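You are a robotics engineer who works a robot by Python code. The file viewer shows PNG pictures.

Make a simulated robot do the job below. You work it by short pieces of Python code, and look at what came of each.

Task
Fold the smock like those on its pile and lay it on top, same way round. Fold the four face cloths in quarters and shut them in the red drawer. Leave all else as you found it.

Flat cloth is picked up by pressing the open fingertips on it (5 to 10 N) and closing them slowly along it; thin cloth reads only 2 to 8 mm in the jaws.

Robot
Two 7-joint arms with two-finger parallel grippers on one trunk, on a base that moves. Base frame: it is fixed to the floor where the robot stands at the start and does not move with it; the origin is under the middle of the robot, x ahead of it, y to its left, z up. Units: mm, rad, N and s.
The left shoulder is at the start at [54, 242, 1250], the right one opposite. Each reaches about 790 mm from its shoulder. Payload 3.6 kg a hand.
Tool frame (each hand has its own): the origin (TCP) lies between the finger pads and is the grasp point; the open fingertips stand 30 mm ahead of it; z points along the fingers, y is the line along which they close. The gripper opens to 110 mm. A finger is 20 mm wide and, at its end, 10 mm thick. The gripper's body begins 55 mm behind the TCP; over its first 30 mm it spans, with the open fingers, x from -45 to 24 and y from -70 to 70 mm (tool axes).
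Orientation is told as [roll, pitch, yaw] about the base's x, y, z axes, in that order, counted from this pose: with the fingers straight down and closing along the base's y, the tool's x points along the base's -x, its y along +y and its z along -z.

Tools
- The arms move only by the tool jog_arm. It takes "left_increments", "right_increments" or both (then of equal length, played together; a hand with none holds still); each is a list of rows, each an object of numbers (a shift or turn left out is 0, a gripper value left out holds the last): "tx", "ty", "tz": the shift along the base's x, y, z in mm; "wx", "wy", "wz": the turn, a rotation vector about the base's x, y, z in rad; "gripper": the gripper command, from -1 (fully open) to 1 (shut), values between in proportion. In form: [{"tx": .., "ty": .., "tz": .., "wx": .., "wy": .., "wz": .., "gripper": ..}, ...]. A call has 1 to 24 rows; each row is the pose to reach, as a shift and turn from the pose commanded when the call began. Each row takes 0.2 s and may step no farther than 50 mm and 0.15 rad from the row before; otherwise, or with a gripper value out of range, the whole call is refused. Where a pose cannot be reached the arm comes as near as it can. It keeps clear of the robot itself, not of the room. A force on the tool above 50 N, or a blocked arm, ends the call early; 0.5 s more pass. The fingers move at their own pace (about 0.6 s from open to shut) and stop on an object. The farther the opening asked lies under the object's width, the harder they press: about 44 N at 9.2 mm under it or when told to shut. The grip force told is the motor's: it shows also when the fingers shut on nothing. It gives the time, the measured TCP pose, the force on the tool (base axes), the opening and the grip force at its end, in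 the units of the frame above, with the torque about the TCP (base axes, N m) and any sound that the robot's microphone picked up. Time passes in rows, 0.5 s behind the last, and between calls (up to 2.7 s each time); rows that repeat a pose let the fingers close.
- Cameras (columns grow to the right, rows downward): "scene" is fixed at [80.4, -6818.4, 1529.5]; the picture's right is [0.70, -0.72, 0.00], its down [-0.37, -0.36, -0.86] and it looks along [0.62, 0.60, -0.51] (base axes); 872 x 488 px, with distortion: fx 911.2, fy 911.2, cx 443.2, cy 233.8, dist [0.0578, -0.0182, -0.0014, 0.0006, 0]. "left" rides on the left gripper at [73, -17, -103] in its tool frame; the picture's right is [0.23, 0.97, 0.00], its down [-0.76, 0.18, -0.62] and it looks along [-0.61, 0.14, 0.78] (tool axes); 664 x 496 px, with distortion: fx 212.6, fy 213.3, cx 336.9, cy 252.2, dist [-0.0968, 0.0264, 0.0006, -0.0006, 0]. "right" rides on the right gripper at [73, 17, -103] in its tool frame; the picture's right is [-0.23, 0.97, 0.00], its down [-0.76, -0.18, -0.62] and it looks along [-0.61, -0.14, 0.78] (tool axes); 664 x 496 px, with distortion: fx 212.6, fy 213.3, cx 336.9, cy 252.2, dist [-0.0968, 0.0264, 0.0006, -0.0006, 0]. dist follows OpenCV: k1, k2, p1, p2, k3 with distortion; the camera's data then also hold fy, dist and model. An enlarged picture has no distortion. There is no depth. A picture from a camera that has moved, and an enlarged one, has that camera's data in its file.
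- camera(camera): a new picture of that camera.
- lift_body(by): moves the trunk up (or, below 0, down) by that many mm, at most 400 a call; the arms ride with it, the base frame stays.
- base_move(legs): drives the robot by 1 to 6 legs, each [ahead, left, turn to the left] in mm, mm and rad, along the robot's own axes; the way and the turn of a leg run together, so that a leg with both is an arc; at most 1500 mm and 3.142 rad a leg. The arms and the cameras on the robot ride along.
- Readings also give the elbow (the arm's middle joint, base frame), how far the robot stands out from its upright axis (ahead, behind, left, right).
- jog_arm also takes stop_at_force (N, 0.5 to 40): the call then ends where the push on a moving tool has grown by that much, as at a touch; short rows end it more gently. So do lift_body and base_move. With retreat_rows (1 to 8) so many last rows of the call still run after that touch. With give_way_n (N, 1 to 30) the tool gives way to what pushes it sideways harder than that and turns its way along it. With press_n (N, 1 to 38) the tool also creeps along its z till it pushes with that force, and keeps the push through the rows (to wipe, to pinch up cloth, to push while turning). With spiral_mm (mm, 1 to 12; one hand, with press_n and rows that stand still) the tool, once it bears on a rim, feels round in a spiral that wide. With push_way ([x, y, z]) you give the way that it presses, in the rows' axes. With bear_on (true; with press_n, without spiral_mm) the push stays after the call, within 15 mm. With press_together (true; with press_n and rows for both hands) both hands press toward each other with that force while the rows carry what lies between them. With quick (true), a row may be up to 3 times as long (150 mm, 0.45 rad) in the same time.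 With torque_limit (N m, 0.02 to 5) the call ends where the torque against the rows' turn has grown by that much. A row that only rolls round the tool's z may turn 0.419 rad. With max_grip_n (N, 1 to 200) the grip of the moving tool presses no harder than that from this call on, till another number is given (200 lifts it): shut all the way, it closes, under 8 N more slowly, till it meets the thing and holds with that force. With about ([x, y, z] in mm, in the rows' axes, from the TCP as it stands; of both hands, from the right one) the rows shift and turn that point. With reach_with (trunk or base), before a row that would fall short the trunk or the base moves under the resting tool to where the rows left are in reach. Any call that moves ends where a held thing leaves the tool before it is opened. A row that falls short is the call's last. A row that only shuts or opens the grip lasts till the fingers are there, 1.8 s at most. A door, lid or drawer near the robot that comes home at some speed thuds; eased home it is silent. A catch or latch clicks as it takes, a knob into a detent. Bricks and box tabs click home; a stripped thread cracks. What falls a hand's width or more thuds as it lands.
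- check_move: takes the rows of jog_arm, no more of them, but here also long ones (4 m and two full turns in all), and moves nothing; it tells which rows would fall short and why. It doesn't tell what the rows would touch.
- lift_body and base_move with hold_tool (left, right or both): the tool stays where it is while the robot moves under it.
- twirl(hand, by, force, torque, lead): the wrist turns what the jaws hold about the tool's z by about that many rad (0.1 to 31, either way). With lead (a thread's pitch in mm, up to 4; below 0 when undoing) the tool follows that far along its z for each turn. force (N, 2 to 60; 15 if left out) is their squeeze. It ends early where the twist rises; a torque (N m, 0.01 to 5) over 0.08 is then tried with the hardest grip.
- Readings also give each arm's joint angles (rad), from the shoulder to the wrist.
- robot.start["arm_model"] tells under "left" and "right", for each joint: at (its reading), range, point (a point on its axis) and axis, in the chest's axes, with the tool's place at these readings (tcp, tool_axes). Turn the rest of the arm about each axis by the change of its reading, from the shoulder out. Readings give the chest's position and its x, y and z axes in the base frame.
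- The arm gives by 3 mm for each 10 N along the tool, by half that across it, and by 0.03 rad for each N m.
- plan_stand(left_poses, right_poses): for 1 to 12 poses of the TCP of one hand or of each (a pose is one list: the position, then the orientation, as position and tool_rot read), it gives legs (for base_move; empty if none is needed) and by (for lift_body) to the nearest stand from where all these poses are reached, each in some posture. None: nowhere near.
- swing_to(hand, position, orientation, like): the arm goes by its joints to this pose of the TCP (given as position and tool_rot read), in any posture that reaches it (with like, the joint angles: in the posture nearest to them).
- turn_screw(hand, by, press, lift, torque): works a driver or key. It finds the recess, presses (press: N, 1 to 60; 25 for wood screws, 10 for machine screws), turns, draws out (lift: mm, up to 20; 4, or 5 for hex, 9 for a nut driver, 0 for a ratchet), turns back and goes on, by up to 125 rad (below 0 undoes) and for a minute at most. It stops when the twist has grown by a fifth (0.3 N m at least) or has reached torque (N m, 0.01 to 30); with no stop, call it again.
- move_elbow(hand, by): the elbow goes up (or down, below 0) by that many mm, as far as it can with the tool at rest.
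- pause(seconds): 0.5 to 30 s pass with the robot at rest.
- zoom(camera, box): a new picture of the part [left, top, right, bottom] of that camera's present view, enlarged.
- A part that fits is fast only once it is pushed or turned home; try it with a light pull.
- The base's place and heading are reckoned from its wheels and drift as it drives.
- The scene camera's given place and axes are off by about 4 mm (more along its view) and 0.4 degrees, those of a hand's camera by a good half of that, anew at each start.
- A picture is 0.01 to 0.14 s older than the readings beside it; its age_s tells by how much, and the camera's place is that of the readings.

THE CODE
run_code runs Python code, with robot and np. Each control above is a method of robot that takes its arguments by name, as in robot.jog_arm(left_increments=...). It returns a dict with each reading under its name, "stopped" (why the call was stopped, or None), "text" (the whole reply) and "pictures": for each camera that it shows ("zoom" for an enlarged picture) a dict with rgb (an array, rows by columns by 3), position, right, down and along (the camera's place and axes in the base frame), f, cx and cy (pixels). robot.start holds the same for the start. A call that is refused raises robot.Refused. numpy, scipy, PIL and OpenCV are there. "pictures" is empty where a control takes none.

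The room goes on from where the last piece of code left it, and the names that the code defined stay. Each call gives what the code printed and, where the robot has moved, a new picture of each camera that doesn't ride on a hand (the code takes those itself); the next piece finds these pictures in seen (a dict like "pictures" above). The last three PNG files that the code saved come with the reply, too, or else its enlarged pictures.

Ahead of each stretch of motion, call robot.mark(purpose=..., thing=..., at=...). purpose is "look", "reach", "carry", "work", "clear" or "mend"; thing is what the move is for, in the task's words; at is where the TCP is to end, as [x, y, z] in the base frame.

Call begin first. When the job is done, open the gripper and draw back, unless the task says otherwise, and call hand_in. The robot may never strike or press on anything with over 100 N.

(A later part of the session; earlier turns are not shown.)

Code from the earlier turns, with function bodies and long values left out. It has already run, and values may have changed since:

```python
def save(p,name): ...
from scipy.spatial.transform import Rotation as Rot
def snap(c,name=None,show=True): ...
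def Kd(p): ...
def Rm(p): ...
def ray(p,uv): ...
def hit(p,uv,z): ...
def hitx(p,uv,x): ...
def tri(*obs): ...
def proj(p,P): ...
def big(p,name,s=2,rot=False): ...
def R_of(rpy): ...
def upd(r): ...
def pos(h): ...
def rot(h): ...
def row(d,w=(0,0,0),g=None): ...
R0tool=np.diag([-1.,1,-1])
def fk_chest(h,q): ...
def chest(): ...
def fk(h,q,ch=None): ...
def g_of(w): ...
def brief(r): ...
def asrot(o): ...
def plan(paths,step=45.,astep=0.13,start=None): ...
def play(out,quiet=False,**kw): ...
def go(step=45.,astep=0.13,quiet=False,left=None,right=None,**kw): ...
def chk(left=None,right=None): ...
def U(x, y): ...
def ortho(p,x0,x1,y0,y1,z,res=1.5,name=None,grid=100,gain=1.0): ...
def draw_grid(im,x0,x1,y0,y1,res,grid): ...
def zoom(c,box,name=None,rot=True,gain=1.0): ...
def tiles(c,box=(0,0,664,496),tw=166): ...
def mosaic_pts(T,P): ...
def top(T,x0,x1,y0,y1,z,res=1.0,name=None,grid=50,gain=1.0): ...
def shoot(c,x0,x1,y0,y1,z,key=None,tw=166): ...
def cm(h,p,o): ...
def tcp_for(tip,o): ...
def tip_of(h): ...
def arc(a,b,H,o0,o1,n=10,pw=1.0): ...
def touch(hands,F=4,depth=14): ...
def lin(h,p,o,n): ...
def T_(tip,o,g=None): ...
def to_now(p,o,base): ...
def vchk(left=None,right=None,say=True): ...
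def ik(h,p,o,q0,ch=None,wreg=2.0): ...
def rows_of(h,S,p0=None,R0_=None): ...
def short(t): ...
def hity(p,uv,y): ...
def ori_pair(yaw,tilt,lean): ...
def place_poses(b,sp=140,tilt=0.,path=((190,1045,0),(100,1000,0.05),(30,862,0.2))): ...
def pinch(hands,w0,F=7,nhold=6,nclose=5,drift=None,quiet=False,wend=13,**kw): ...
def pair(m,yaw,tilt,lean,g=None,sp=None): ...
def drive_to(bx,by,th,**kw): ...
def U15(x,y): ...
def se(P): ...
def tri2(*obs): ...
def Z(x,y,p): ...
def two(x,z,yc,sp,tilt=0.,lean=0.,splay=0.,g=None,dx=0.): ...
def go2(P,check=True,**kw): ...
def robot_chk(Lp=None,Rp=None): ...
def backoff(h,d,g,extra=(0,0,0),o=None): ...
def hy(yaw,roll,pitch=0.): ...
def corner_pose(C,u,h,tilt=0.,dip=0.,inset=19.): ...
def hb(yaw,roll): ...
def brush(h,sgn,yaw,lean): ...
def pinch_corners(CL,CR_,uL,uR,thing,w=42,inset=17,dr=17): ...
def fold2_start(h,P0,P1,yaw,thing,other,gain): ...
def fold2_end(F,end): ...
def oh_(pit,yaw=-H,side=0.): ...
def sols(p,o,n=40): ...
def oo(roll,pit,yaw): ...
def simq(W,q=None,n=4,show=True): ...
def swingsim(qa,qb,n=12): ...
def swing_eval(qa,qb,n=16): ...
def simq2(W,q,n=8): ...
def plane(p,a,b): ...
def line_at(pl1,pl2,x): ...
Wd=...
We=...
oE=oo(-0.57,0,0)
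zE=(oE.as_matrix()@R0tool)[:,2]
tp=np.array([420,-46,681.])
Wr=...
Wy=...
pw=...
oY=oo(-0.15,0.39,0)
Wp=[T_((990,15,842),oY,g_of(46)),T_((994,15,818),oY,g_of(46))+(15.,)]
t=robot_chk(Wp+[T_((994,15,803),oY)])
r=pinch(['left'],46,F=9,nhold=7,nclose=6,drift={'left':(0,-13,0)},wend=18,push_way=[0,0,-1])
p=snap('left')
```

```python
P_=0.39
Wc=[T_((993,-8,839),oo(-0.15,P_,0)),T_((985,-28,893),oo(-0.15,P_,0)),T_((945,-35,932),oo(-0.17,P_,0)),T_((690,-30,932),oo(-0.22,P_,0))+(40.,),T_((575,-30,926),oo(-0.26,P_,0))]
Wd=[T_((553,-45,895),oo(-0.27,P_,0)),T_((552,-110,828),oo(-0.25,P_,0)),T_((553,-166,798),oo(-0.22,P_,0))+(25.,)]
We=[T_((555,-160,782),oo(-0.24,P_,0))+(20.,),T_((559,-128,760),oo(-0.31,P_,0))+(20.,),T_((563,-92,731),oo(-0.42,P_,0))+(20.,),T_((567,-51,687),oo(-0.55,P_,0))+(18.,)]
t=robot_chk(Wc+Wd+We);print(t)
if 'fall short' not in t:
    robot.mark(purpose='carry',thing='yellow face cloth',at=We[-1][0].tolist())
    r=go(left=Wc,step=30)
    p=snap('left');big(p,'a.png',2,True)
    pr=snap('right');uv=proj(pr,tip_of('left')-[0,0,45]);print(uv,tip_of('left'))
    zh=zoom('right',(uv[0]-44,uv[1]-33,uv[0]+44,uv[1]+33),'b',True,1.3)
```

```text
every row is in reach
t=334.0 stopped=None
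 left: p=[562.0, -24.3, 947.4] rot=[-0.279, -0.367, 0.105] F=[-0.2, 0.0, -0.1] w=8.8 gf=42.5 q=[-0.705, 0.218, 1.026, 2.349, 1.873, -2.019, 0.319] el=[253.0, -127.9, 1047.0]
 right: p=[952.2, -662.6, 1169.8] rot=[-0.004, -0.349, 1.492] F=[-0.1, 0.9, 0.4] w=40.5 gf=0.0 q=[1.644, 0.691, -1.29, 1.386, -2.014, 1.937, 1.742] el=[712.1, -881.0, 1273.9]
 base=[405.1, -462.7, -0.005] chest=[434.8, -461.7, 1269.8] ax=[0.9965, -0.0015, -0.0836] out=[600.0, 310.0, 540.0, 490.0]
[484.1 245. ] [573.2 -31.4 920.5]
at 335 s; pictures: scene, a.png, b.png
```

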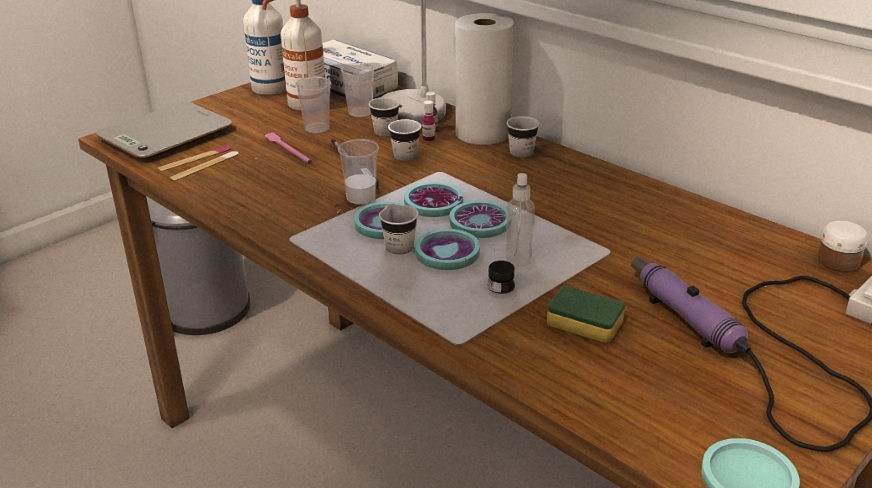

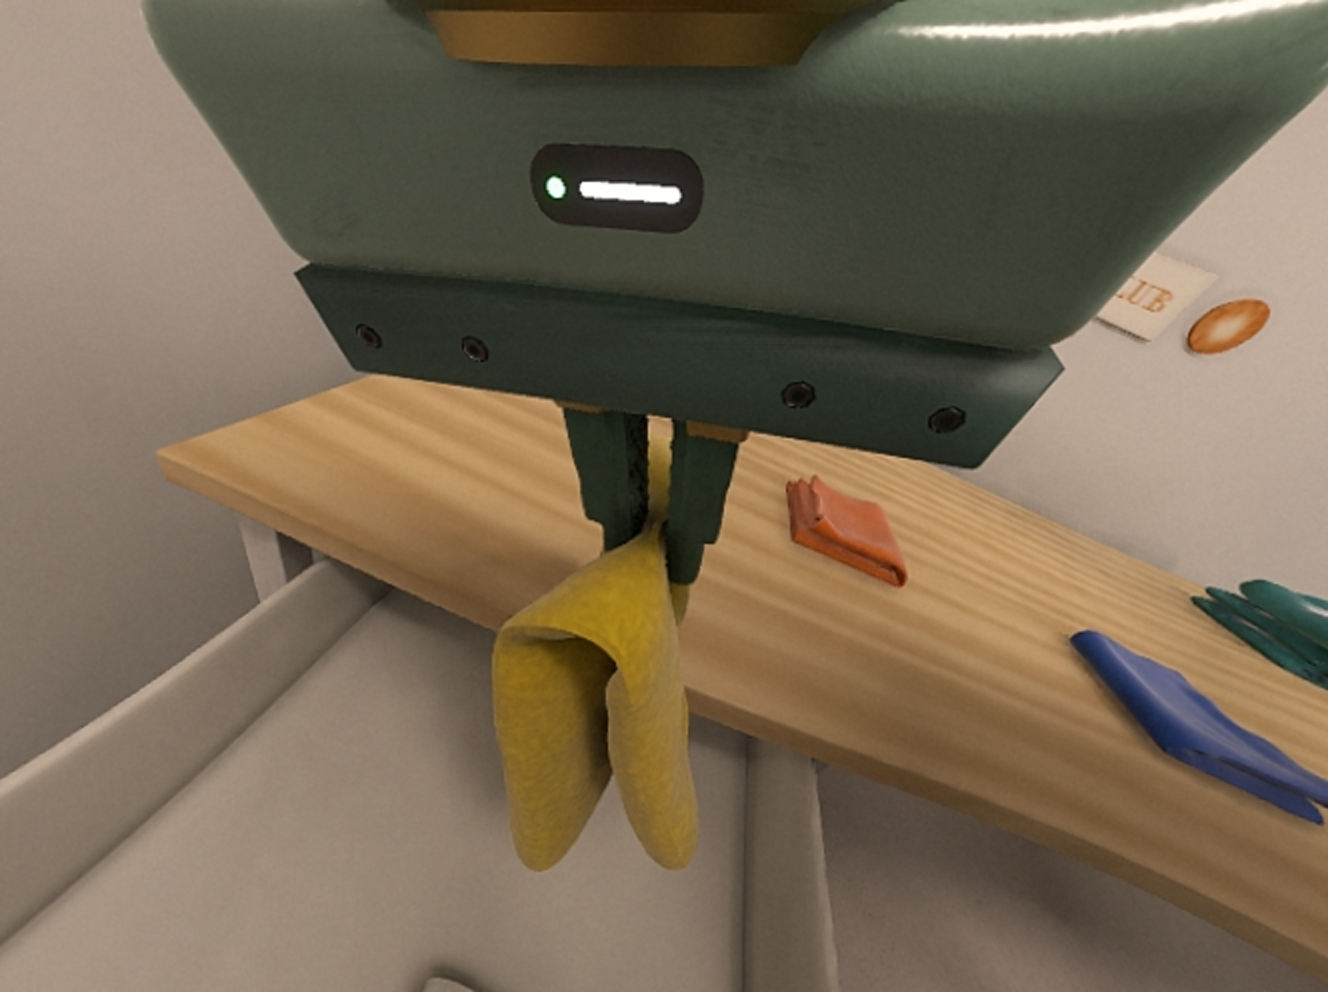

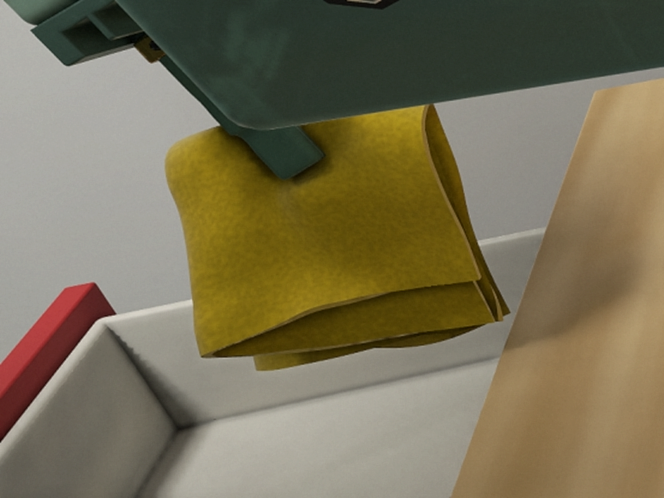

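```python
for uv,y in [((200,355),-55),((478,281),-55),((495,320),-35),((256,369),-15),((508,313),-15)]:
    print(uv,hity(zh,Z(*uv,zh),y).round(0))
t=robot_chk(Wd+We);print(t)
if 'fall short' not in t:
    r=go(left=Wd+We,step=36)
    print(tip_of('left'))
    p=snap('left');big(p,'a.png',2,True)
    zh=zoom('right',(450,140,570,230),'b',True,1.3)
```

```text
(200, 355) [501. -55. 840.]
(478, 281) [633. -55. 848.]
(495, 320) [623. -35. 812.]
(256, 369) [497. -15. 801.]
(508, 313) [623. -15. 802.]
every row is in reach
t=340.9 stopped=None
 left: p=[555.6, -35.7, 710.8] rot=[-0.579, -0.33, 0.204] F=[-0.4, -0.2, 0.5] w=8.8 gf=41.8 q=[-0.515, 0.278, 0.609, 1.421, 1.73, -1.466, -0.468] el=[308.1, -118.0, 1012.0]
 right: p=[952.2, -662.5, 1169.7] rot=[-0.004, -0.349, 1.492] F=[-0.1, 0.9, 0.6] w=40.5 gf=0.1 q=[1.641, 0.691, -1.29, 1.386, -2.014, 1.936, 1.742] el=[712.1, -881.0, 1273.9]
 base=[405.1, -462.6, -0.005] chest=[434.4, -461.6, 1271.1] ax=[0.9966, -0.0013, -0.0827] out=[600.0, 310.0, 580.0, 490.0]
[566.9 -50.1 687. ]
at 341 s; pictures: scene, a.png, b.png
```

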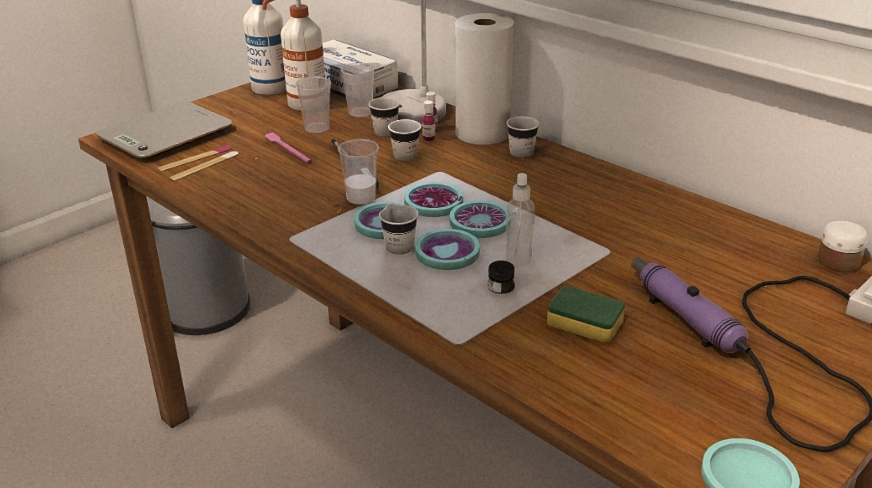

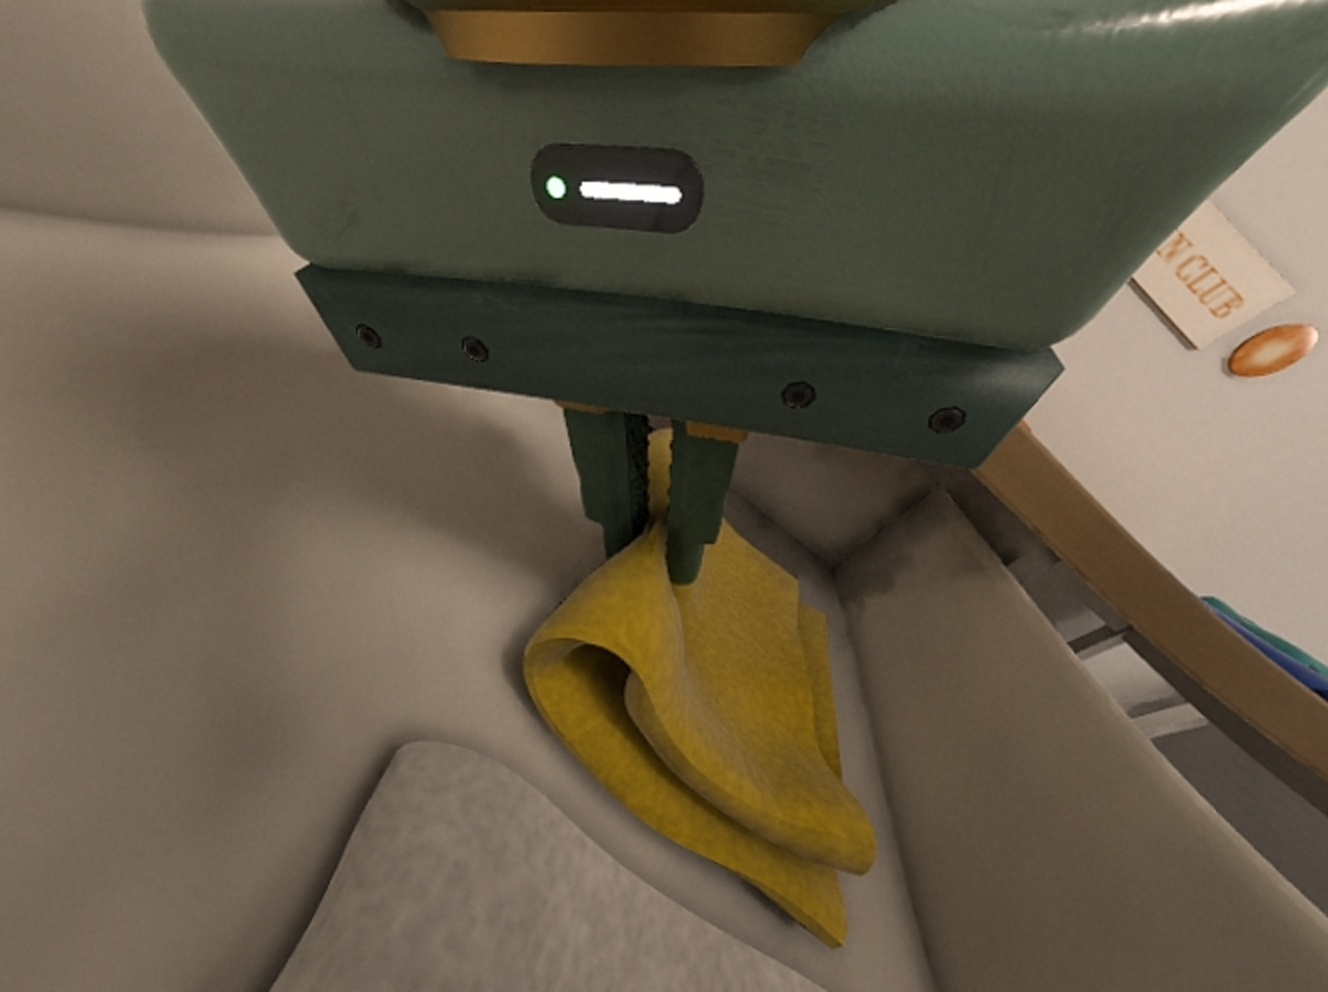

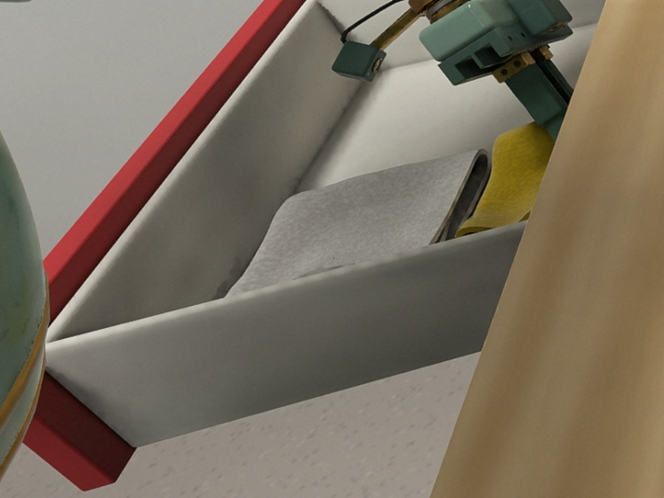

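```python
oE=oo(-0.55,P_,0);zE=(oE.as_matrix()@R0tool)[:,2]
tp=np.array([567,-47,684.])
Wr=[T_(tp,oE,g_of(20)),T_(tp-zE*8+[0,4,0],oE,g_of(28)),T_(tp-zE*22+[0,8,0],oE,g_of(32)),T_(tp-zE*50+[0,10,0],oE,g_of(34))+(18.,)]
oO=oo(0.15,0,-0.05)
Wy=[T_((555,-20,800),oo(-0.38,0.3,0),g_of(46)),T_((625,-80,865),oo(-0.2,0.18,0),g_of(46)),T_((780,-230,895),oo(0.05,0.03,-0.03),g_of(46)),T_((872,-283,882),oO,g_of(46))]
t=robot_chk(Wr+Wy+[T_((883,-283,803),oO)]);print(t)
if 'fall short' not in t:
    robot.mark(purpose='clear',thing='yellow face cloth',at=Wr[-1][0].tolist())
    r=go(left=Wr,quiet=True)
    pw=snap('left','yellow_in',False)
    robot.mark(purpose='reach',thing='orange face cloth',at=Wy[-1][0].tolist())
    r=go(left=Wy)
    big(pw,'c.png',2,True)
    T=shoot('left',785,985,-345,-145,815,'oo');top(T,785,985,-345,-145,816,0.3,'b.png')
    big(T[0],'a.png',2,True)
```

```text
every row is in reach
t=345.8 stopped=None
 left: p=[871.9, -288.3, 912.4] rot=[0.15, 0.01, -0.047] F=[0.6, 0.3, 0.1] w=45.9 gf=0.0 q=[0.759, 0.361, -0.806, 1.599, 1.611, -2.513, 1.7] el=[658.0, -128.9, 1048.2]
 right: p=[952.3, -662.8, 1169.5] rot=[-0.004, -0.349, 1.492] F=[-0.3, 0.5, -0.1] w=40.5 gf=0.1 q=[1.642, 0.691, -1.29, 1.386, -2.014, 1.936, 1.742] el=[712.1, -881.0, 1273.9]
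 base=[405.1, -462.7, -0.005] chest=[434.7, -461.5, 1270.6] ax=[0.9965, -0.0013, -0.0834] out=[600.0, 310.0, 410.0, 490.0]
at 346 s; pictures: scene, c.png, b.png, a.png
```

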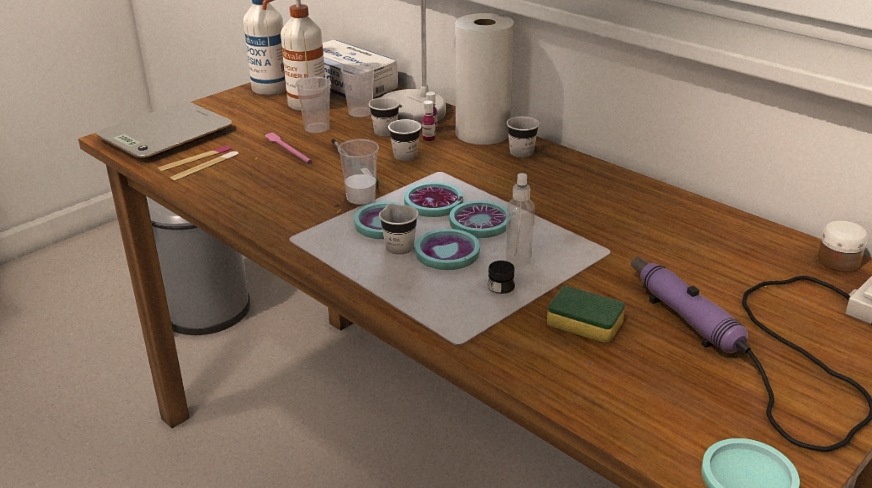

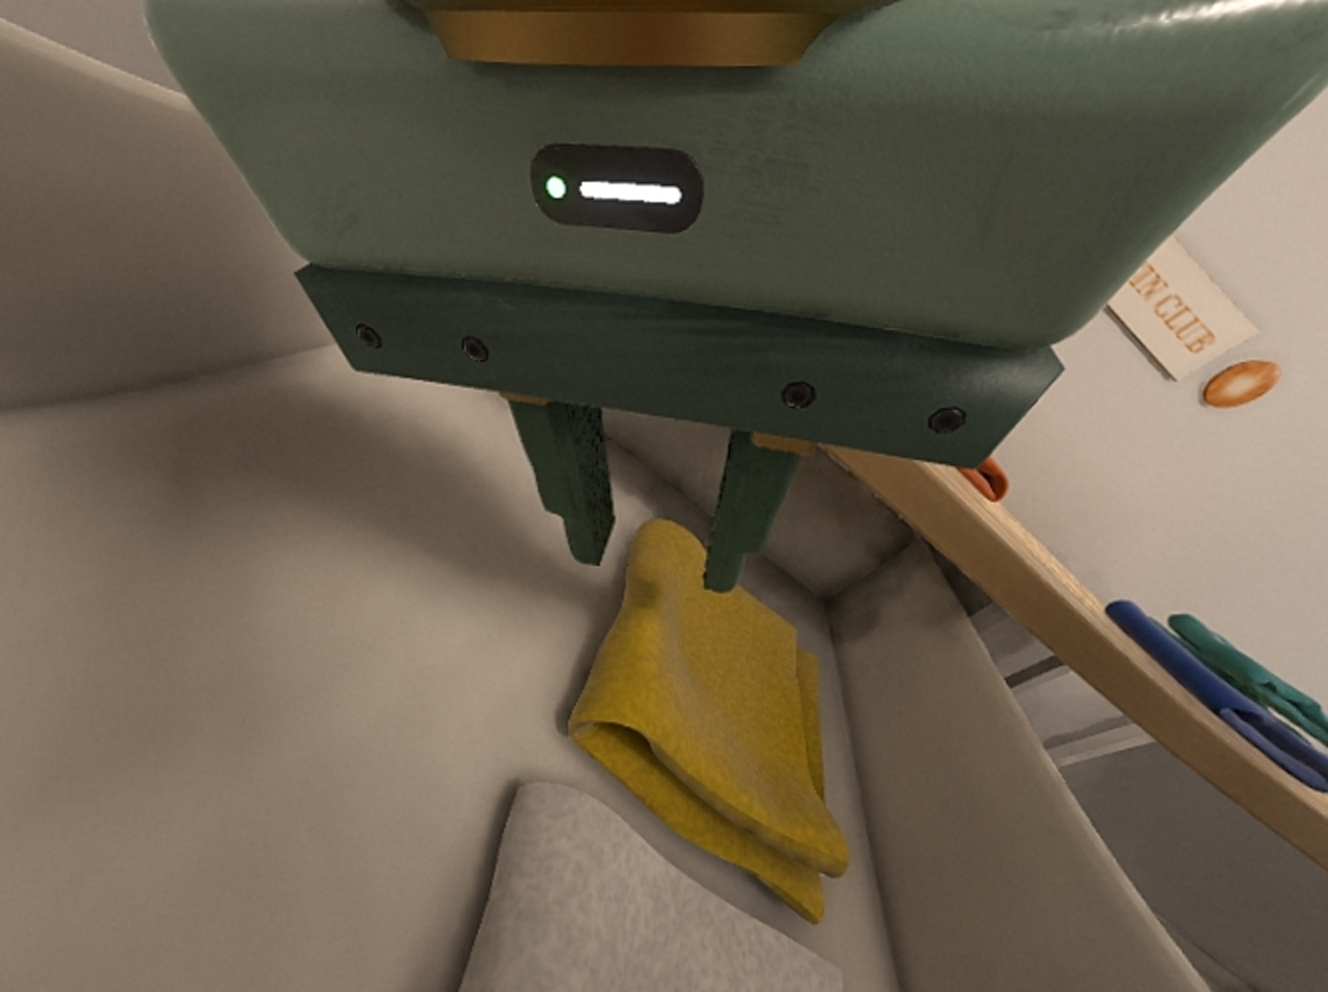

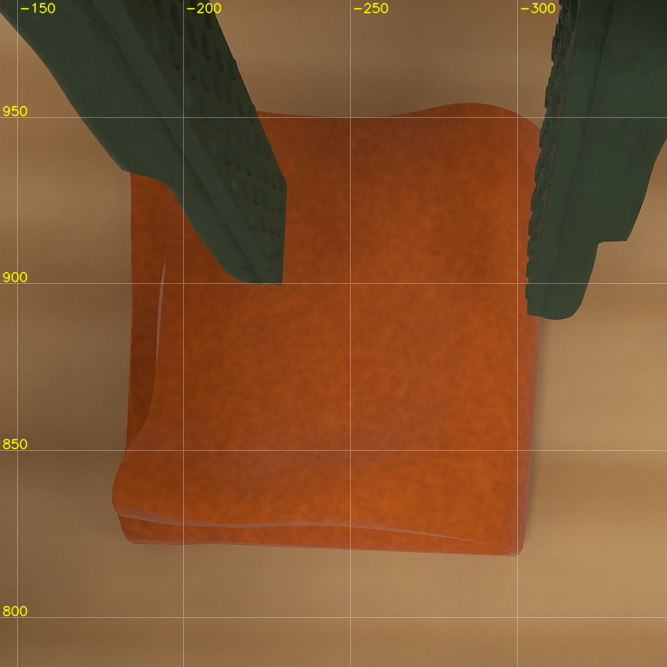

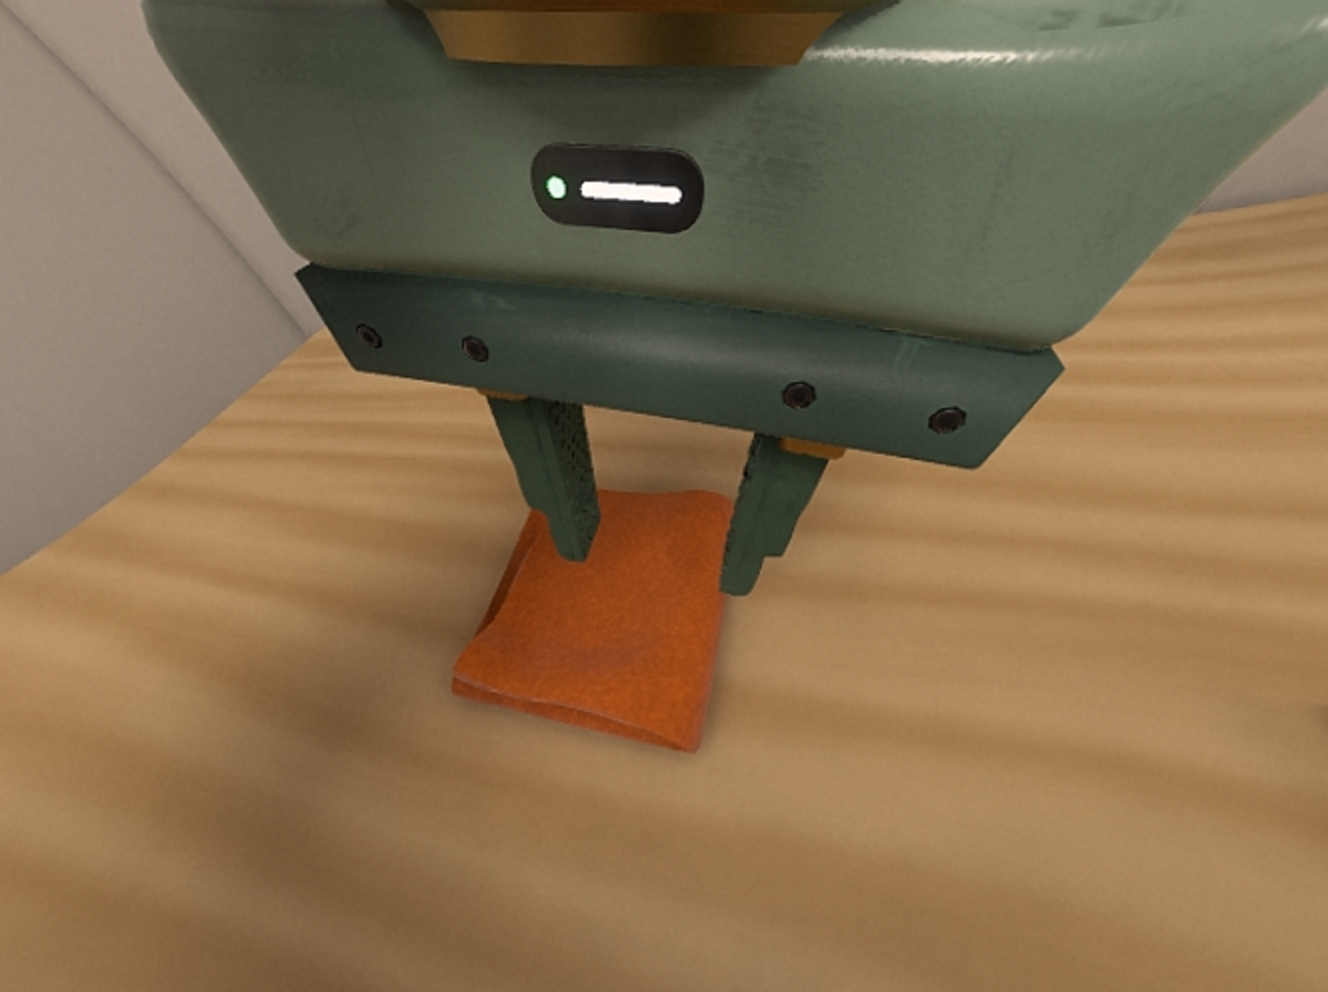

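```python
P_=0.12
oO=Rot.from_euler('z',-0.06)*oo(0.15,P_,0)
Wp=[T_((884,-288,840),oO,g_of(46)),T_((886,-288,815),oO,g_of(46))+(15.,)]
t=robot_chk(Wp+[T_((886,-280,803),oO)]);print(t)
assert 'fall short' not in t
robot.mark(purpose='reach',thing='orange face cloth',at=Wp[-1][0].tolist())
r=go(left=Wp,quiet=True)
print(r['left_force'],tip_of('left'))
robot.mark(purpose='work',thing='orange face cloth',at=tcp_for((887,-275,807),oO).tolist())
r=pinch(['left'],46,F=9,nhold=7,nclose=6,drift={'left':(0.8,13,0)},wend=18,push_way=[0,0,-1])
print(tip_of('left'))
p=snap('left');big(p,'a.png',2,True)
top([pw],440,660,-220,30,680,0.4,'b.png',gain=1.4);
```

```text
every row is in reach
[0.3, 0.4, 0.6] [ 885.9 -288.1  814.5]
t=350.8 stopped=None
 left: p=[883.4, -280.6, 839.1] rot=[0.145, -0.124, -0.082] F=[-0.5, -2.7, 9.9] w=9.2 gf=43.3 q=[0.639, 0.365, -0.819, 1.501, 1.114, -2.011, 1.3] el=[629.2, -128.1, 1024.9]
 right: p=[951.9, -663.4, 1169.7] rot=[-0.004, -0.349, 1.492] F=[0.1, 1.2, 0.1] w=40.5 gf=0.1 q=[1.642, 0.691, -1.29, 1.386, -2.014, 1.936, 1.742] el=[712.1, -881.0, 1273.9]
 base=[405.1, -462.7, -0.005] chest=[434.2, -462.1, 1270.6] ax=[0.9966, -0.0014, -0.0828] out=[600.0, 310.0, 410.0, 490.0]
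[ 887.4 -276.6  809.6]
at 351 s; pictures: scene, a.png, b.png
```

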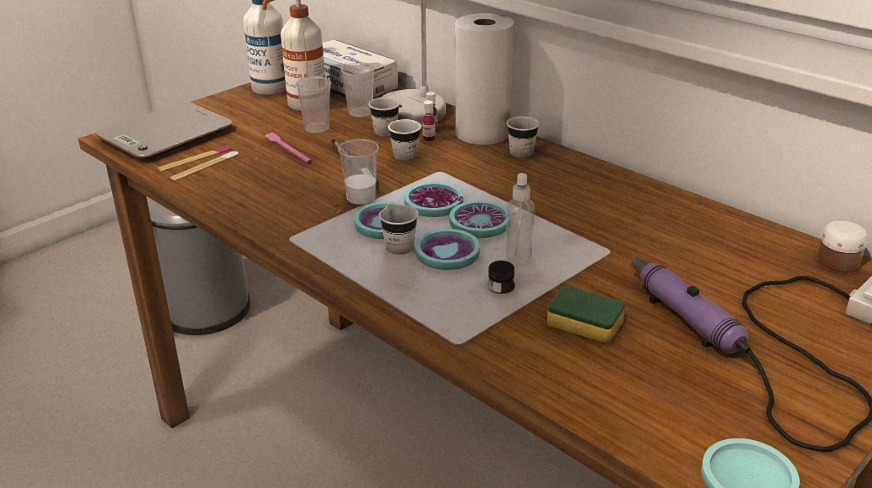

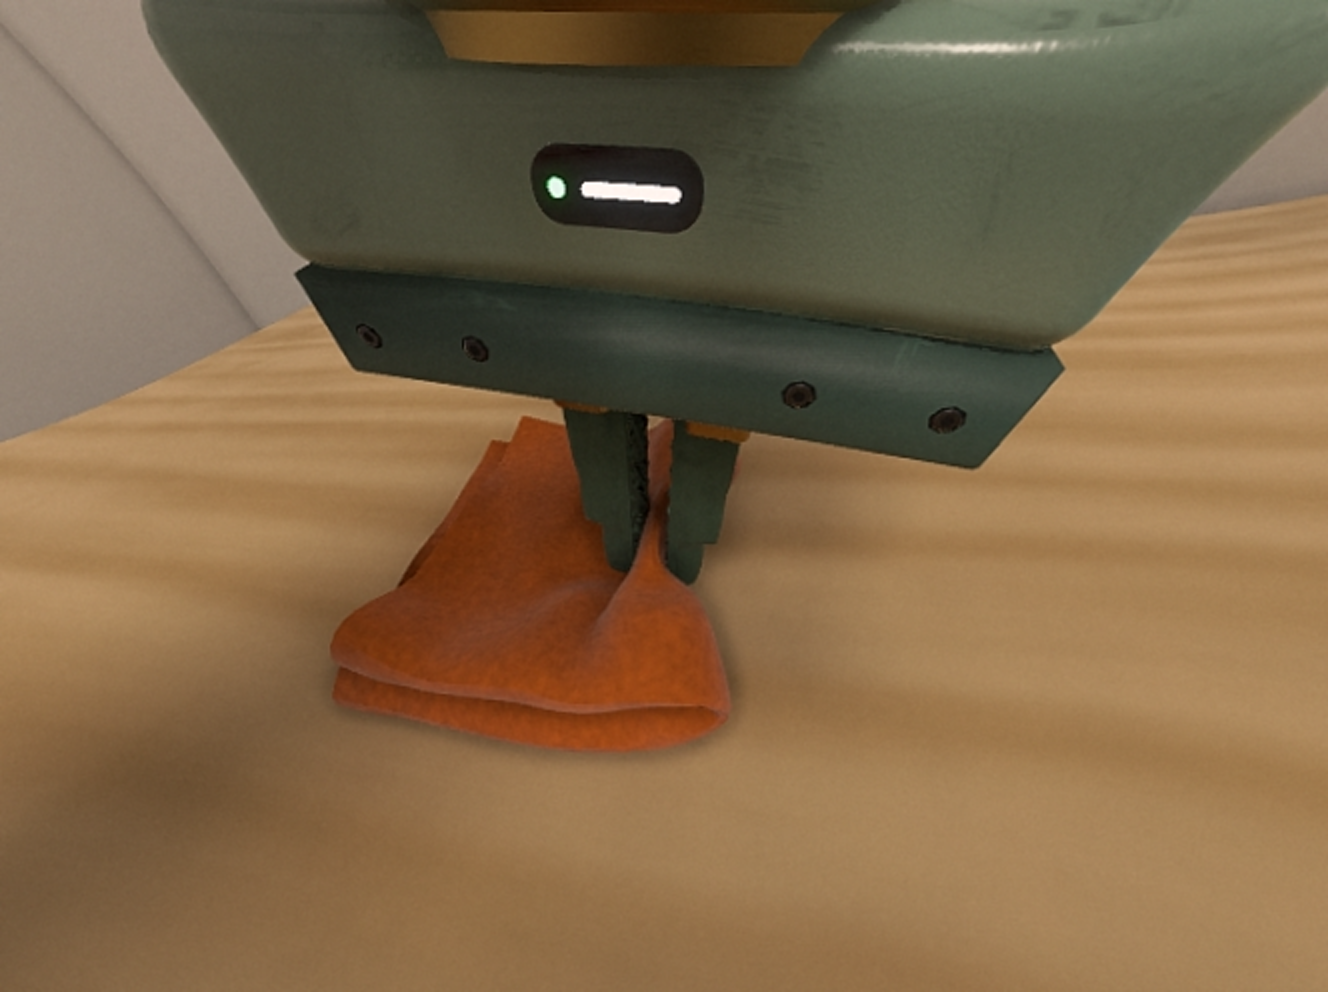

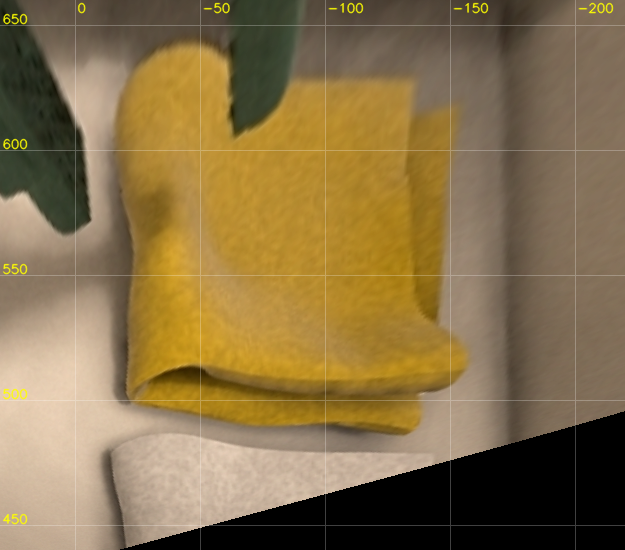

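```python
oq=Rot.from_euler('z',-0.04)*oo(0.15,P_,0)
Wc=[T_((886,-266,838),oO),T_((880,-243,893),oO),T_((850,-200,932),oq),T_((690,10,934),oo(0.12,P_,0))+(42.,),T_((562,85,928),oo(0.12,P_,0))+(36.,)]
Wd=[T_((549,98,893),oo(0.15,P_,0)),T_((548,118,835),oo(0.18,P_,0)),T_((549,140,797),oo(0.2,P_,0))+(25.,)]
We=[T_((551,135,781),oo(0.23,P_,0))+(20.,),T_((554,103,758),oo(0.31,P_,0))+(20.,),T_((558,67,729),oo(0.42,P_,0))+(20.,),T_((562,26,685),oo(0.52,P_,0))+(18.,)]
t=robot_chk(Wc+Wd+We);print(t)
_=simq(Wc+Wd+We,n=5)
```

```text
every row is in reach
[ 882. -270.  867.] [ 0.7  0.4 -0.8  1.6  1.2 -2.1  1.4] [ 631. -119. 1031.] 0.0 0.0
[ 876. -247.  922.] [ 0.7  0.5 -0.7  1.7  1.4 -2.4  1.5] [ 635.  -93. 1047.] 0.0 0.0
[ 846. -204.  961.] [ 0.7  0.7 -0.7  1.9  1.7 -2.5  1.7] [ 618.  -40. 1073.] 0.0 0.0
[686.   6. 964.] [-0.5  0.9  0.5  2.2  1.6 -2.1  1. ] [ 383.   34. 1101.] 0.0 0.0
[558.  81. 958.] [-0.7  0.5  1.   2.2  1.6 -2.1  0.4] [ 275.  -48. 1078.] 0.0 0.0
[545.  94. 922.] [-0.7  0.4  1.   2.2  1.4 -2.   0.2] [ 276.  -77. 1055.] 0.0 0.0
[544. 113. 864.] [-0.6  0.3  0.9  2.   1.2 -1.8 -0. ] [ 292.  -96. 1032.] 0.0 0.0
[545. 134. 826.] [-0.5  0.3  0.9  1.8  1.1 -1.7 -0.2] [ 306.  -95. 1023.] 0.0 0.0
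[547. 128. 810.] [-0.5  0.3  0.8  1.8  1.  -1.6 -0.2] [ 308. -105. 1017.] 0.0 0.0
[550.  94. 786.] [-0.5  0.2  0.7  1.9  0.8 -1.5 -0.2] [ 303. -142. 1006.] 0.0 0.0
[554.  55. 756.] [-0.5  0.1  0.6  1.9  0.4 -1.3 -0.1] [ 302. -185.  997.] 0.0 0.0
[558.  11. 711.] [-0.5 -0.1  0.5  1.8  0.  -1.1 -0.1] [ 312. -226.  990.] 0.0 0.0
at 351 s; pictures: scene
```

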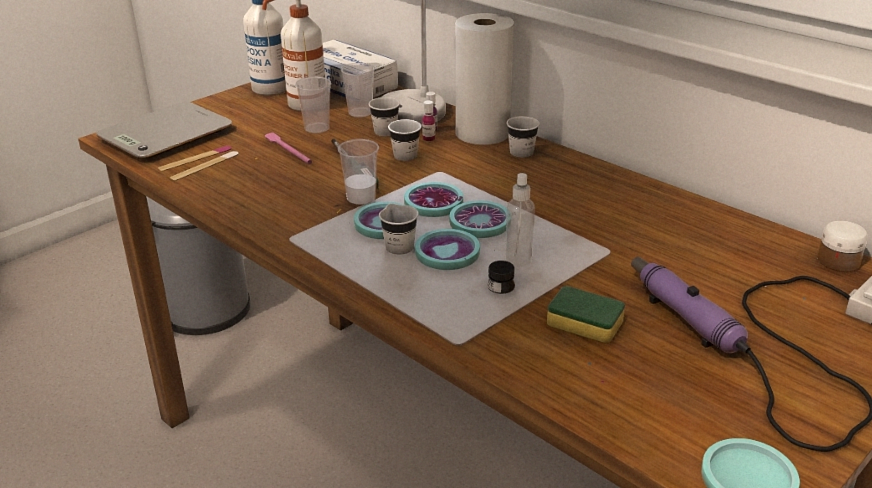

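```python
robot.mark(purpose='carry',thing='orange face cloth',at=We[-1][0].tolist())
r=go(left=Wc,step=30)
p=snap('left');big(p,'a.png',2,True)
pr=snap('right');uv=proj(pr,tip_of('left')-[0,0,45]);print(uv,tip_of('left'))
zh=zoom('right',(uv[0]-44,uv[1]-33,uv[0]+44,uv[1]+33),'b',True,1.3)
```

```text
t=355.1 stopped=None
 left: p=[557.5, 83.9, 953.9] rot=[0.125, -0.119, -0.017] F=[0.3, 0.0, -0.4] w=8.8 gf=43.9 q=[-0.855, 0.565, 0.991, 2.225, 1.573, -1.937, 0.374] el=[262.2, -31.9, 1109.1]
 right: p=[952.0, -662.7, 1169.9] rot=[-0.004, -0.349, 1.492] F=[-0.3, 0.4, 0.4] w=40.5 gf=0.1 q=[1.641, 0.691, -1.29, 1.386, -2.014, 1.936, 1.742] el=[712.1, -881.0, 1273.9]
 base=[405.1, -462.6, -0.005] chest=[434.5, -461.4, 1271.1] ax=[0.9966, -0.0015, -0.0827] out=[600.0, 310.0, 590.0, 490.0]
[479.2 260.5] [561.1  87.6 924.3]
at 356 s; pictures: scene, a.png, b.png
```

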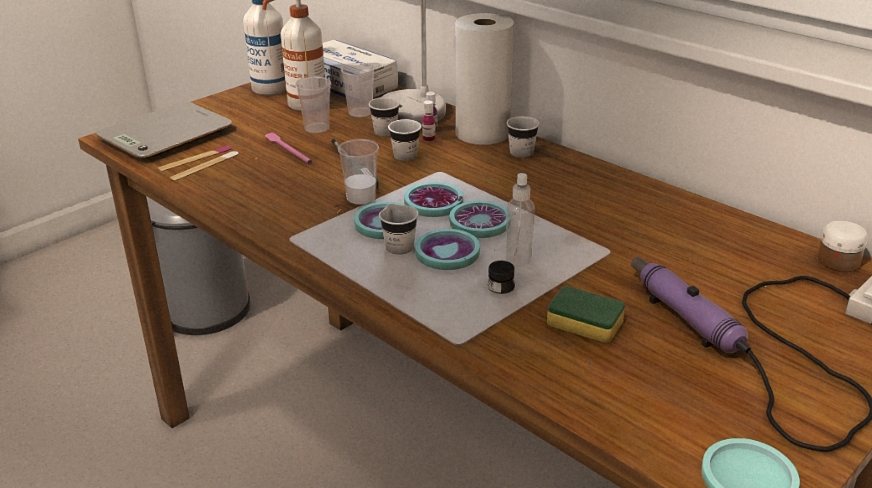

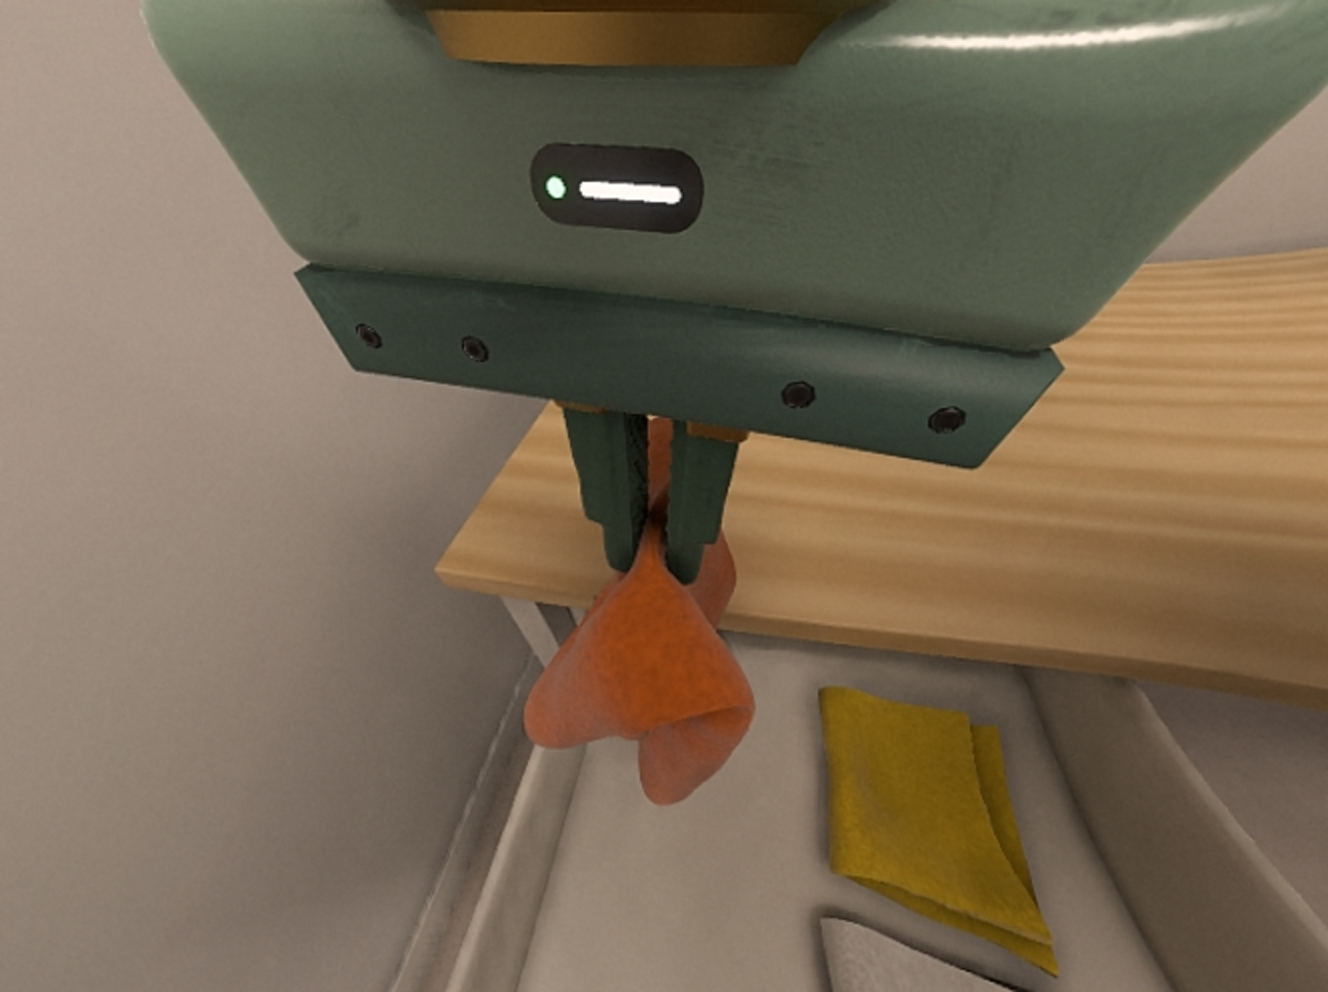

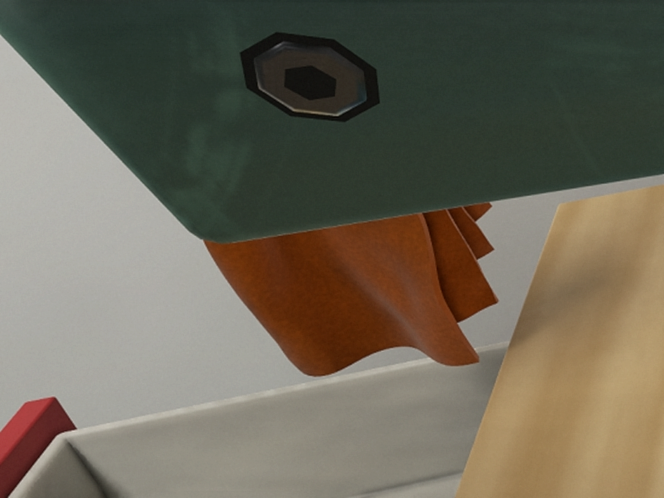

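```python
print(tri((p,U(665,803)),(zh,Z(315,375,zh))))
for z in(840,860): print(hit(p,U(530,725),z).round(0))
for uv,y in [((479,361),65),((498,302),85),((494,250),105),((492,205),125),((390,347),85)]:
    print(uv,hity(zh,Z(*uv,zh),y).round(0))
print([hit(p,U(*uv),665).round(0) for uv in[(580,750),(520,990),(1020,668),(1170,990)]],[hit(p,U(*uv),801).round(0) for uv in[(740,615),(1320,688)]])
top([p],440,660,-220,180,678,0.5,'b.png',gain=1.4);
```

```text
(array([510.6,  84.1, 800. ]), [6.3, 6.3])
[516. 144. 840.]
[512. 135. 860.]
(479, 361) [610.  65. 800.]
(498, 302) [627.  85. 826.]
(494, 250) [630. 105. 851.]
(492, 205) [632. 125. 871.]
(390, 347) [561.  85. 811.]
[array([545., 170., 665.]), array([409., 162., 665.]), array([ 675., -190.,  665.]), array([ 503., -192.,  665.])] [array([612.,  55., 801.]), array([ 619., -231.,  801.])]
at 356 s; pictures: b.png
```

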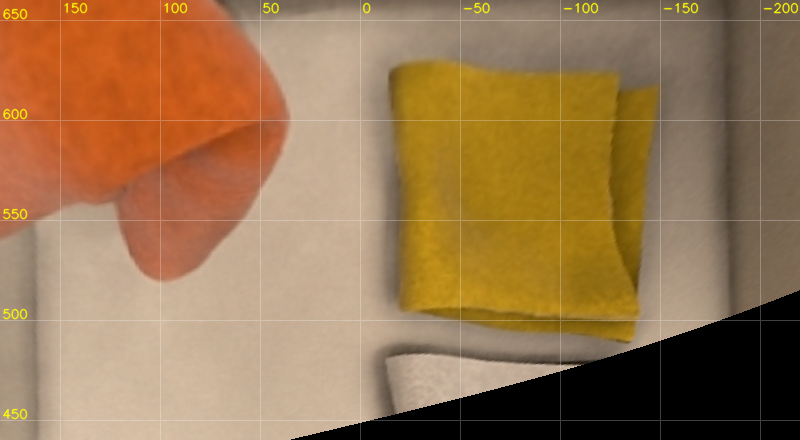

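```python
Wd=[T_((542,96,900),oo(0.12,P_,0)),T_((541,105,824),oo(0.13,P_,0)),T_((544,142,801),oo(0.18,P_,0))+(22.,)]
We=[T_((547,137,785),oo(0.23,P_,0))+(20.,),T_((552,105,760),oo(0.31,P_,0))+(20.,),T_((557,68,730),oo(0.42,P_,0))+(20.,),T_((562,27,686),oo(0.52,P_,0))+(18.,)]
t=robot_chk(Wd+We);print(t)
if 'fall short' not in t:
    r=go(left=Wd+We,step=32)
    print(tip_of('left'))
    p=snap('left');big(p,'a.png',2,True)
    zh=zoom('right',(450,160,550,235),'b',True,1.3)
```

```text
every row is in reach
t=361.1 stopped=None
 left: p=[558.4, 12.1, 711.8] rot=[0.524, -0.106, -0.058] F=[0.4, 0.3, 0.1] w=8.5 gf=43.7 q=[-0.506, 0.0, 0.45, 1.777, 0.059, -1.105, 0.038] el=[303.0, -207.1, 995.1]
 right: p=[952.2, -662.6, 1169.8] rot=[-0.004, -0.349, 1.492] F=[-0.5, 0.5, 0.2] w=40.5 gf=0.0 q=[1.644, 0.691, -1.29, 1.386, -2.014, 1.937, 1.742] el=[712.1, -881.0, 1273.9]
 base=[405.1, -462.7, -0.005] chest=[434.7, -461.3, 1269.7] ax=[0.9965, -0.0014, -0.0835] out=[600.0, 310.0, 500.0, 490.0]
[562.   26.9 686. ]
at 361 s; pictures: scene, a.png, b.png
```

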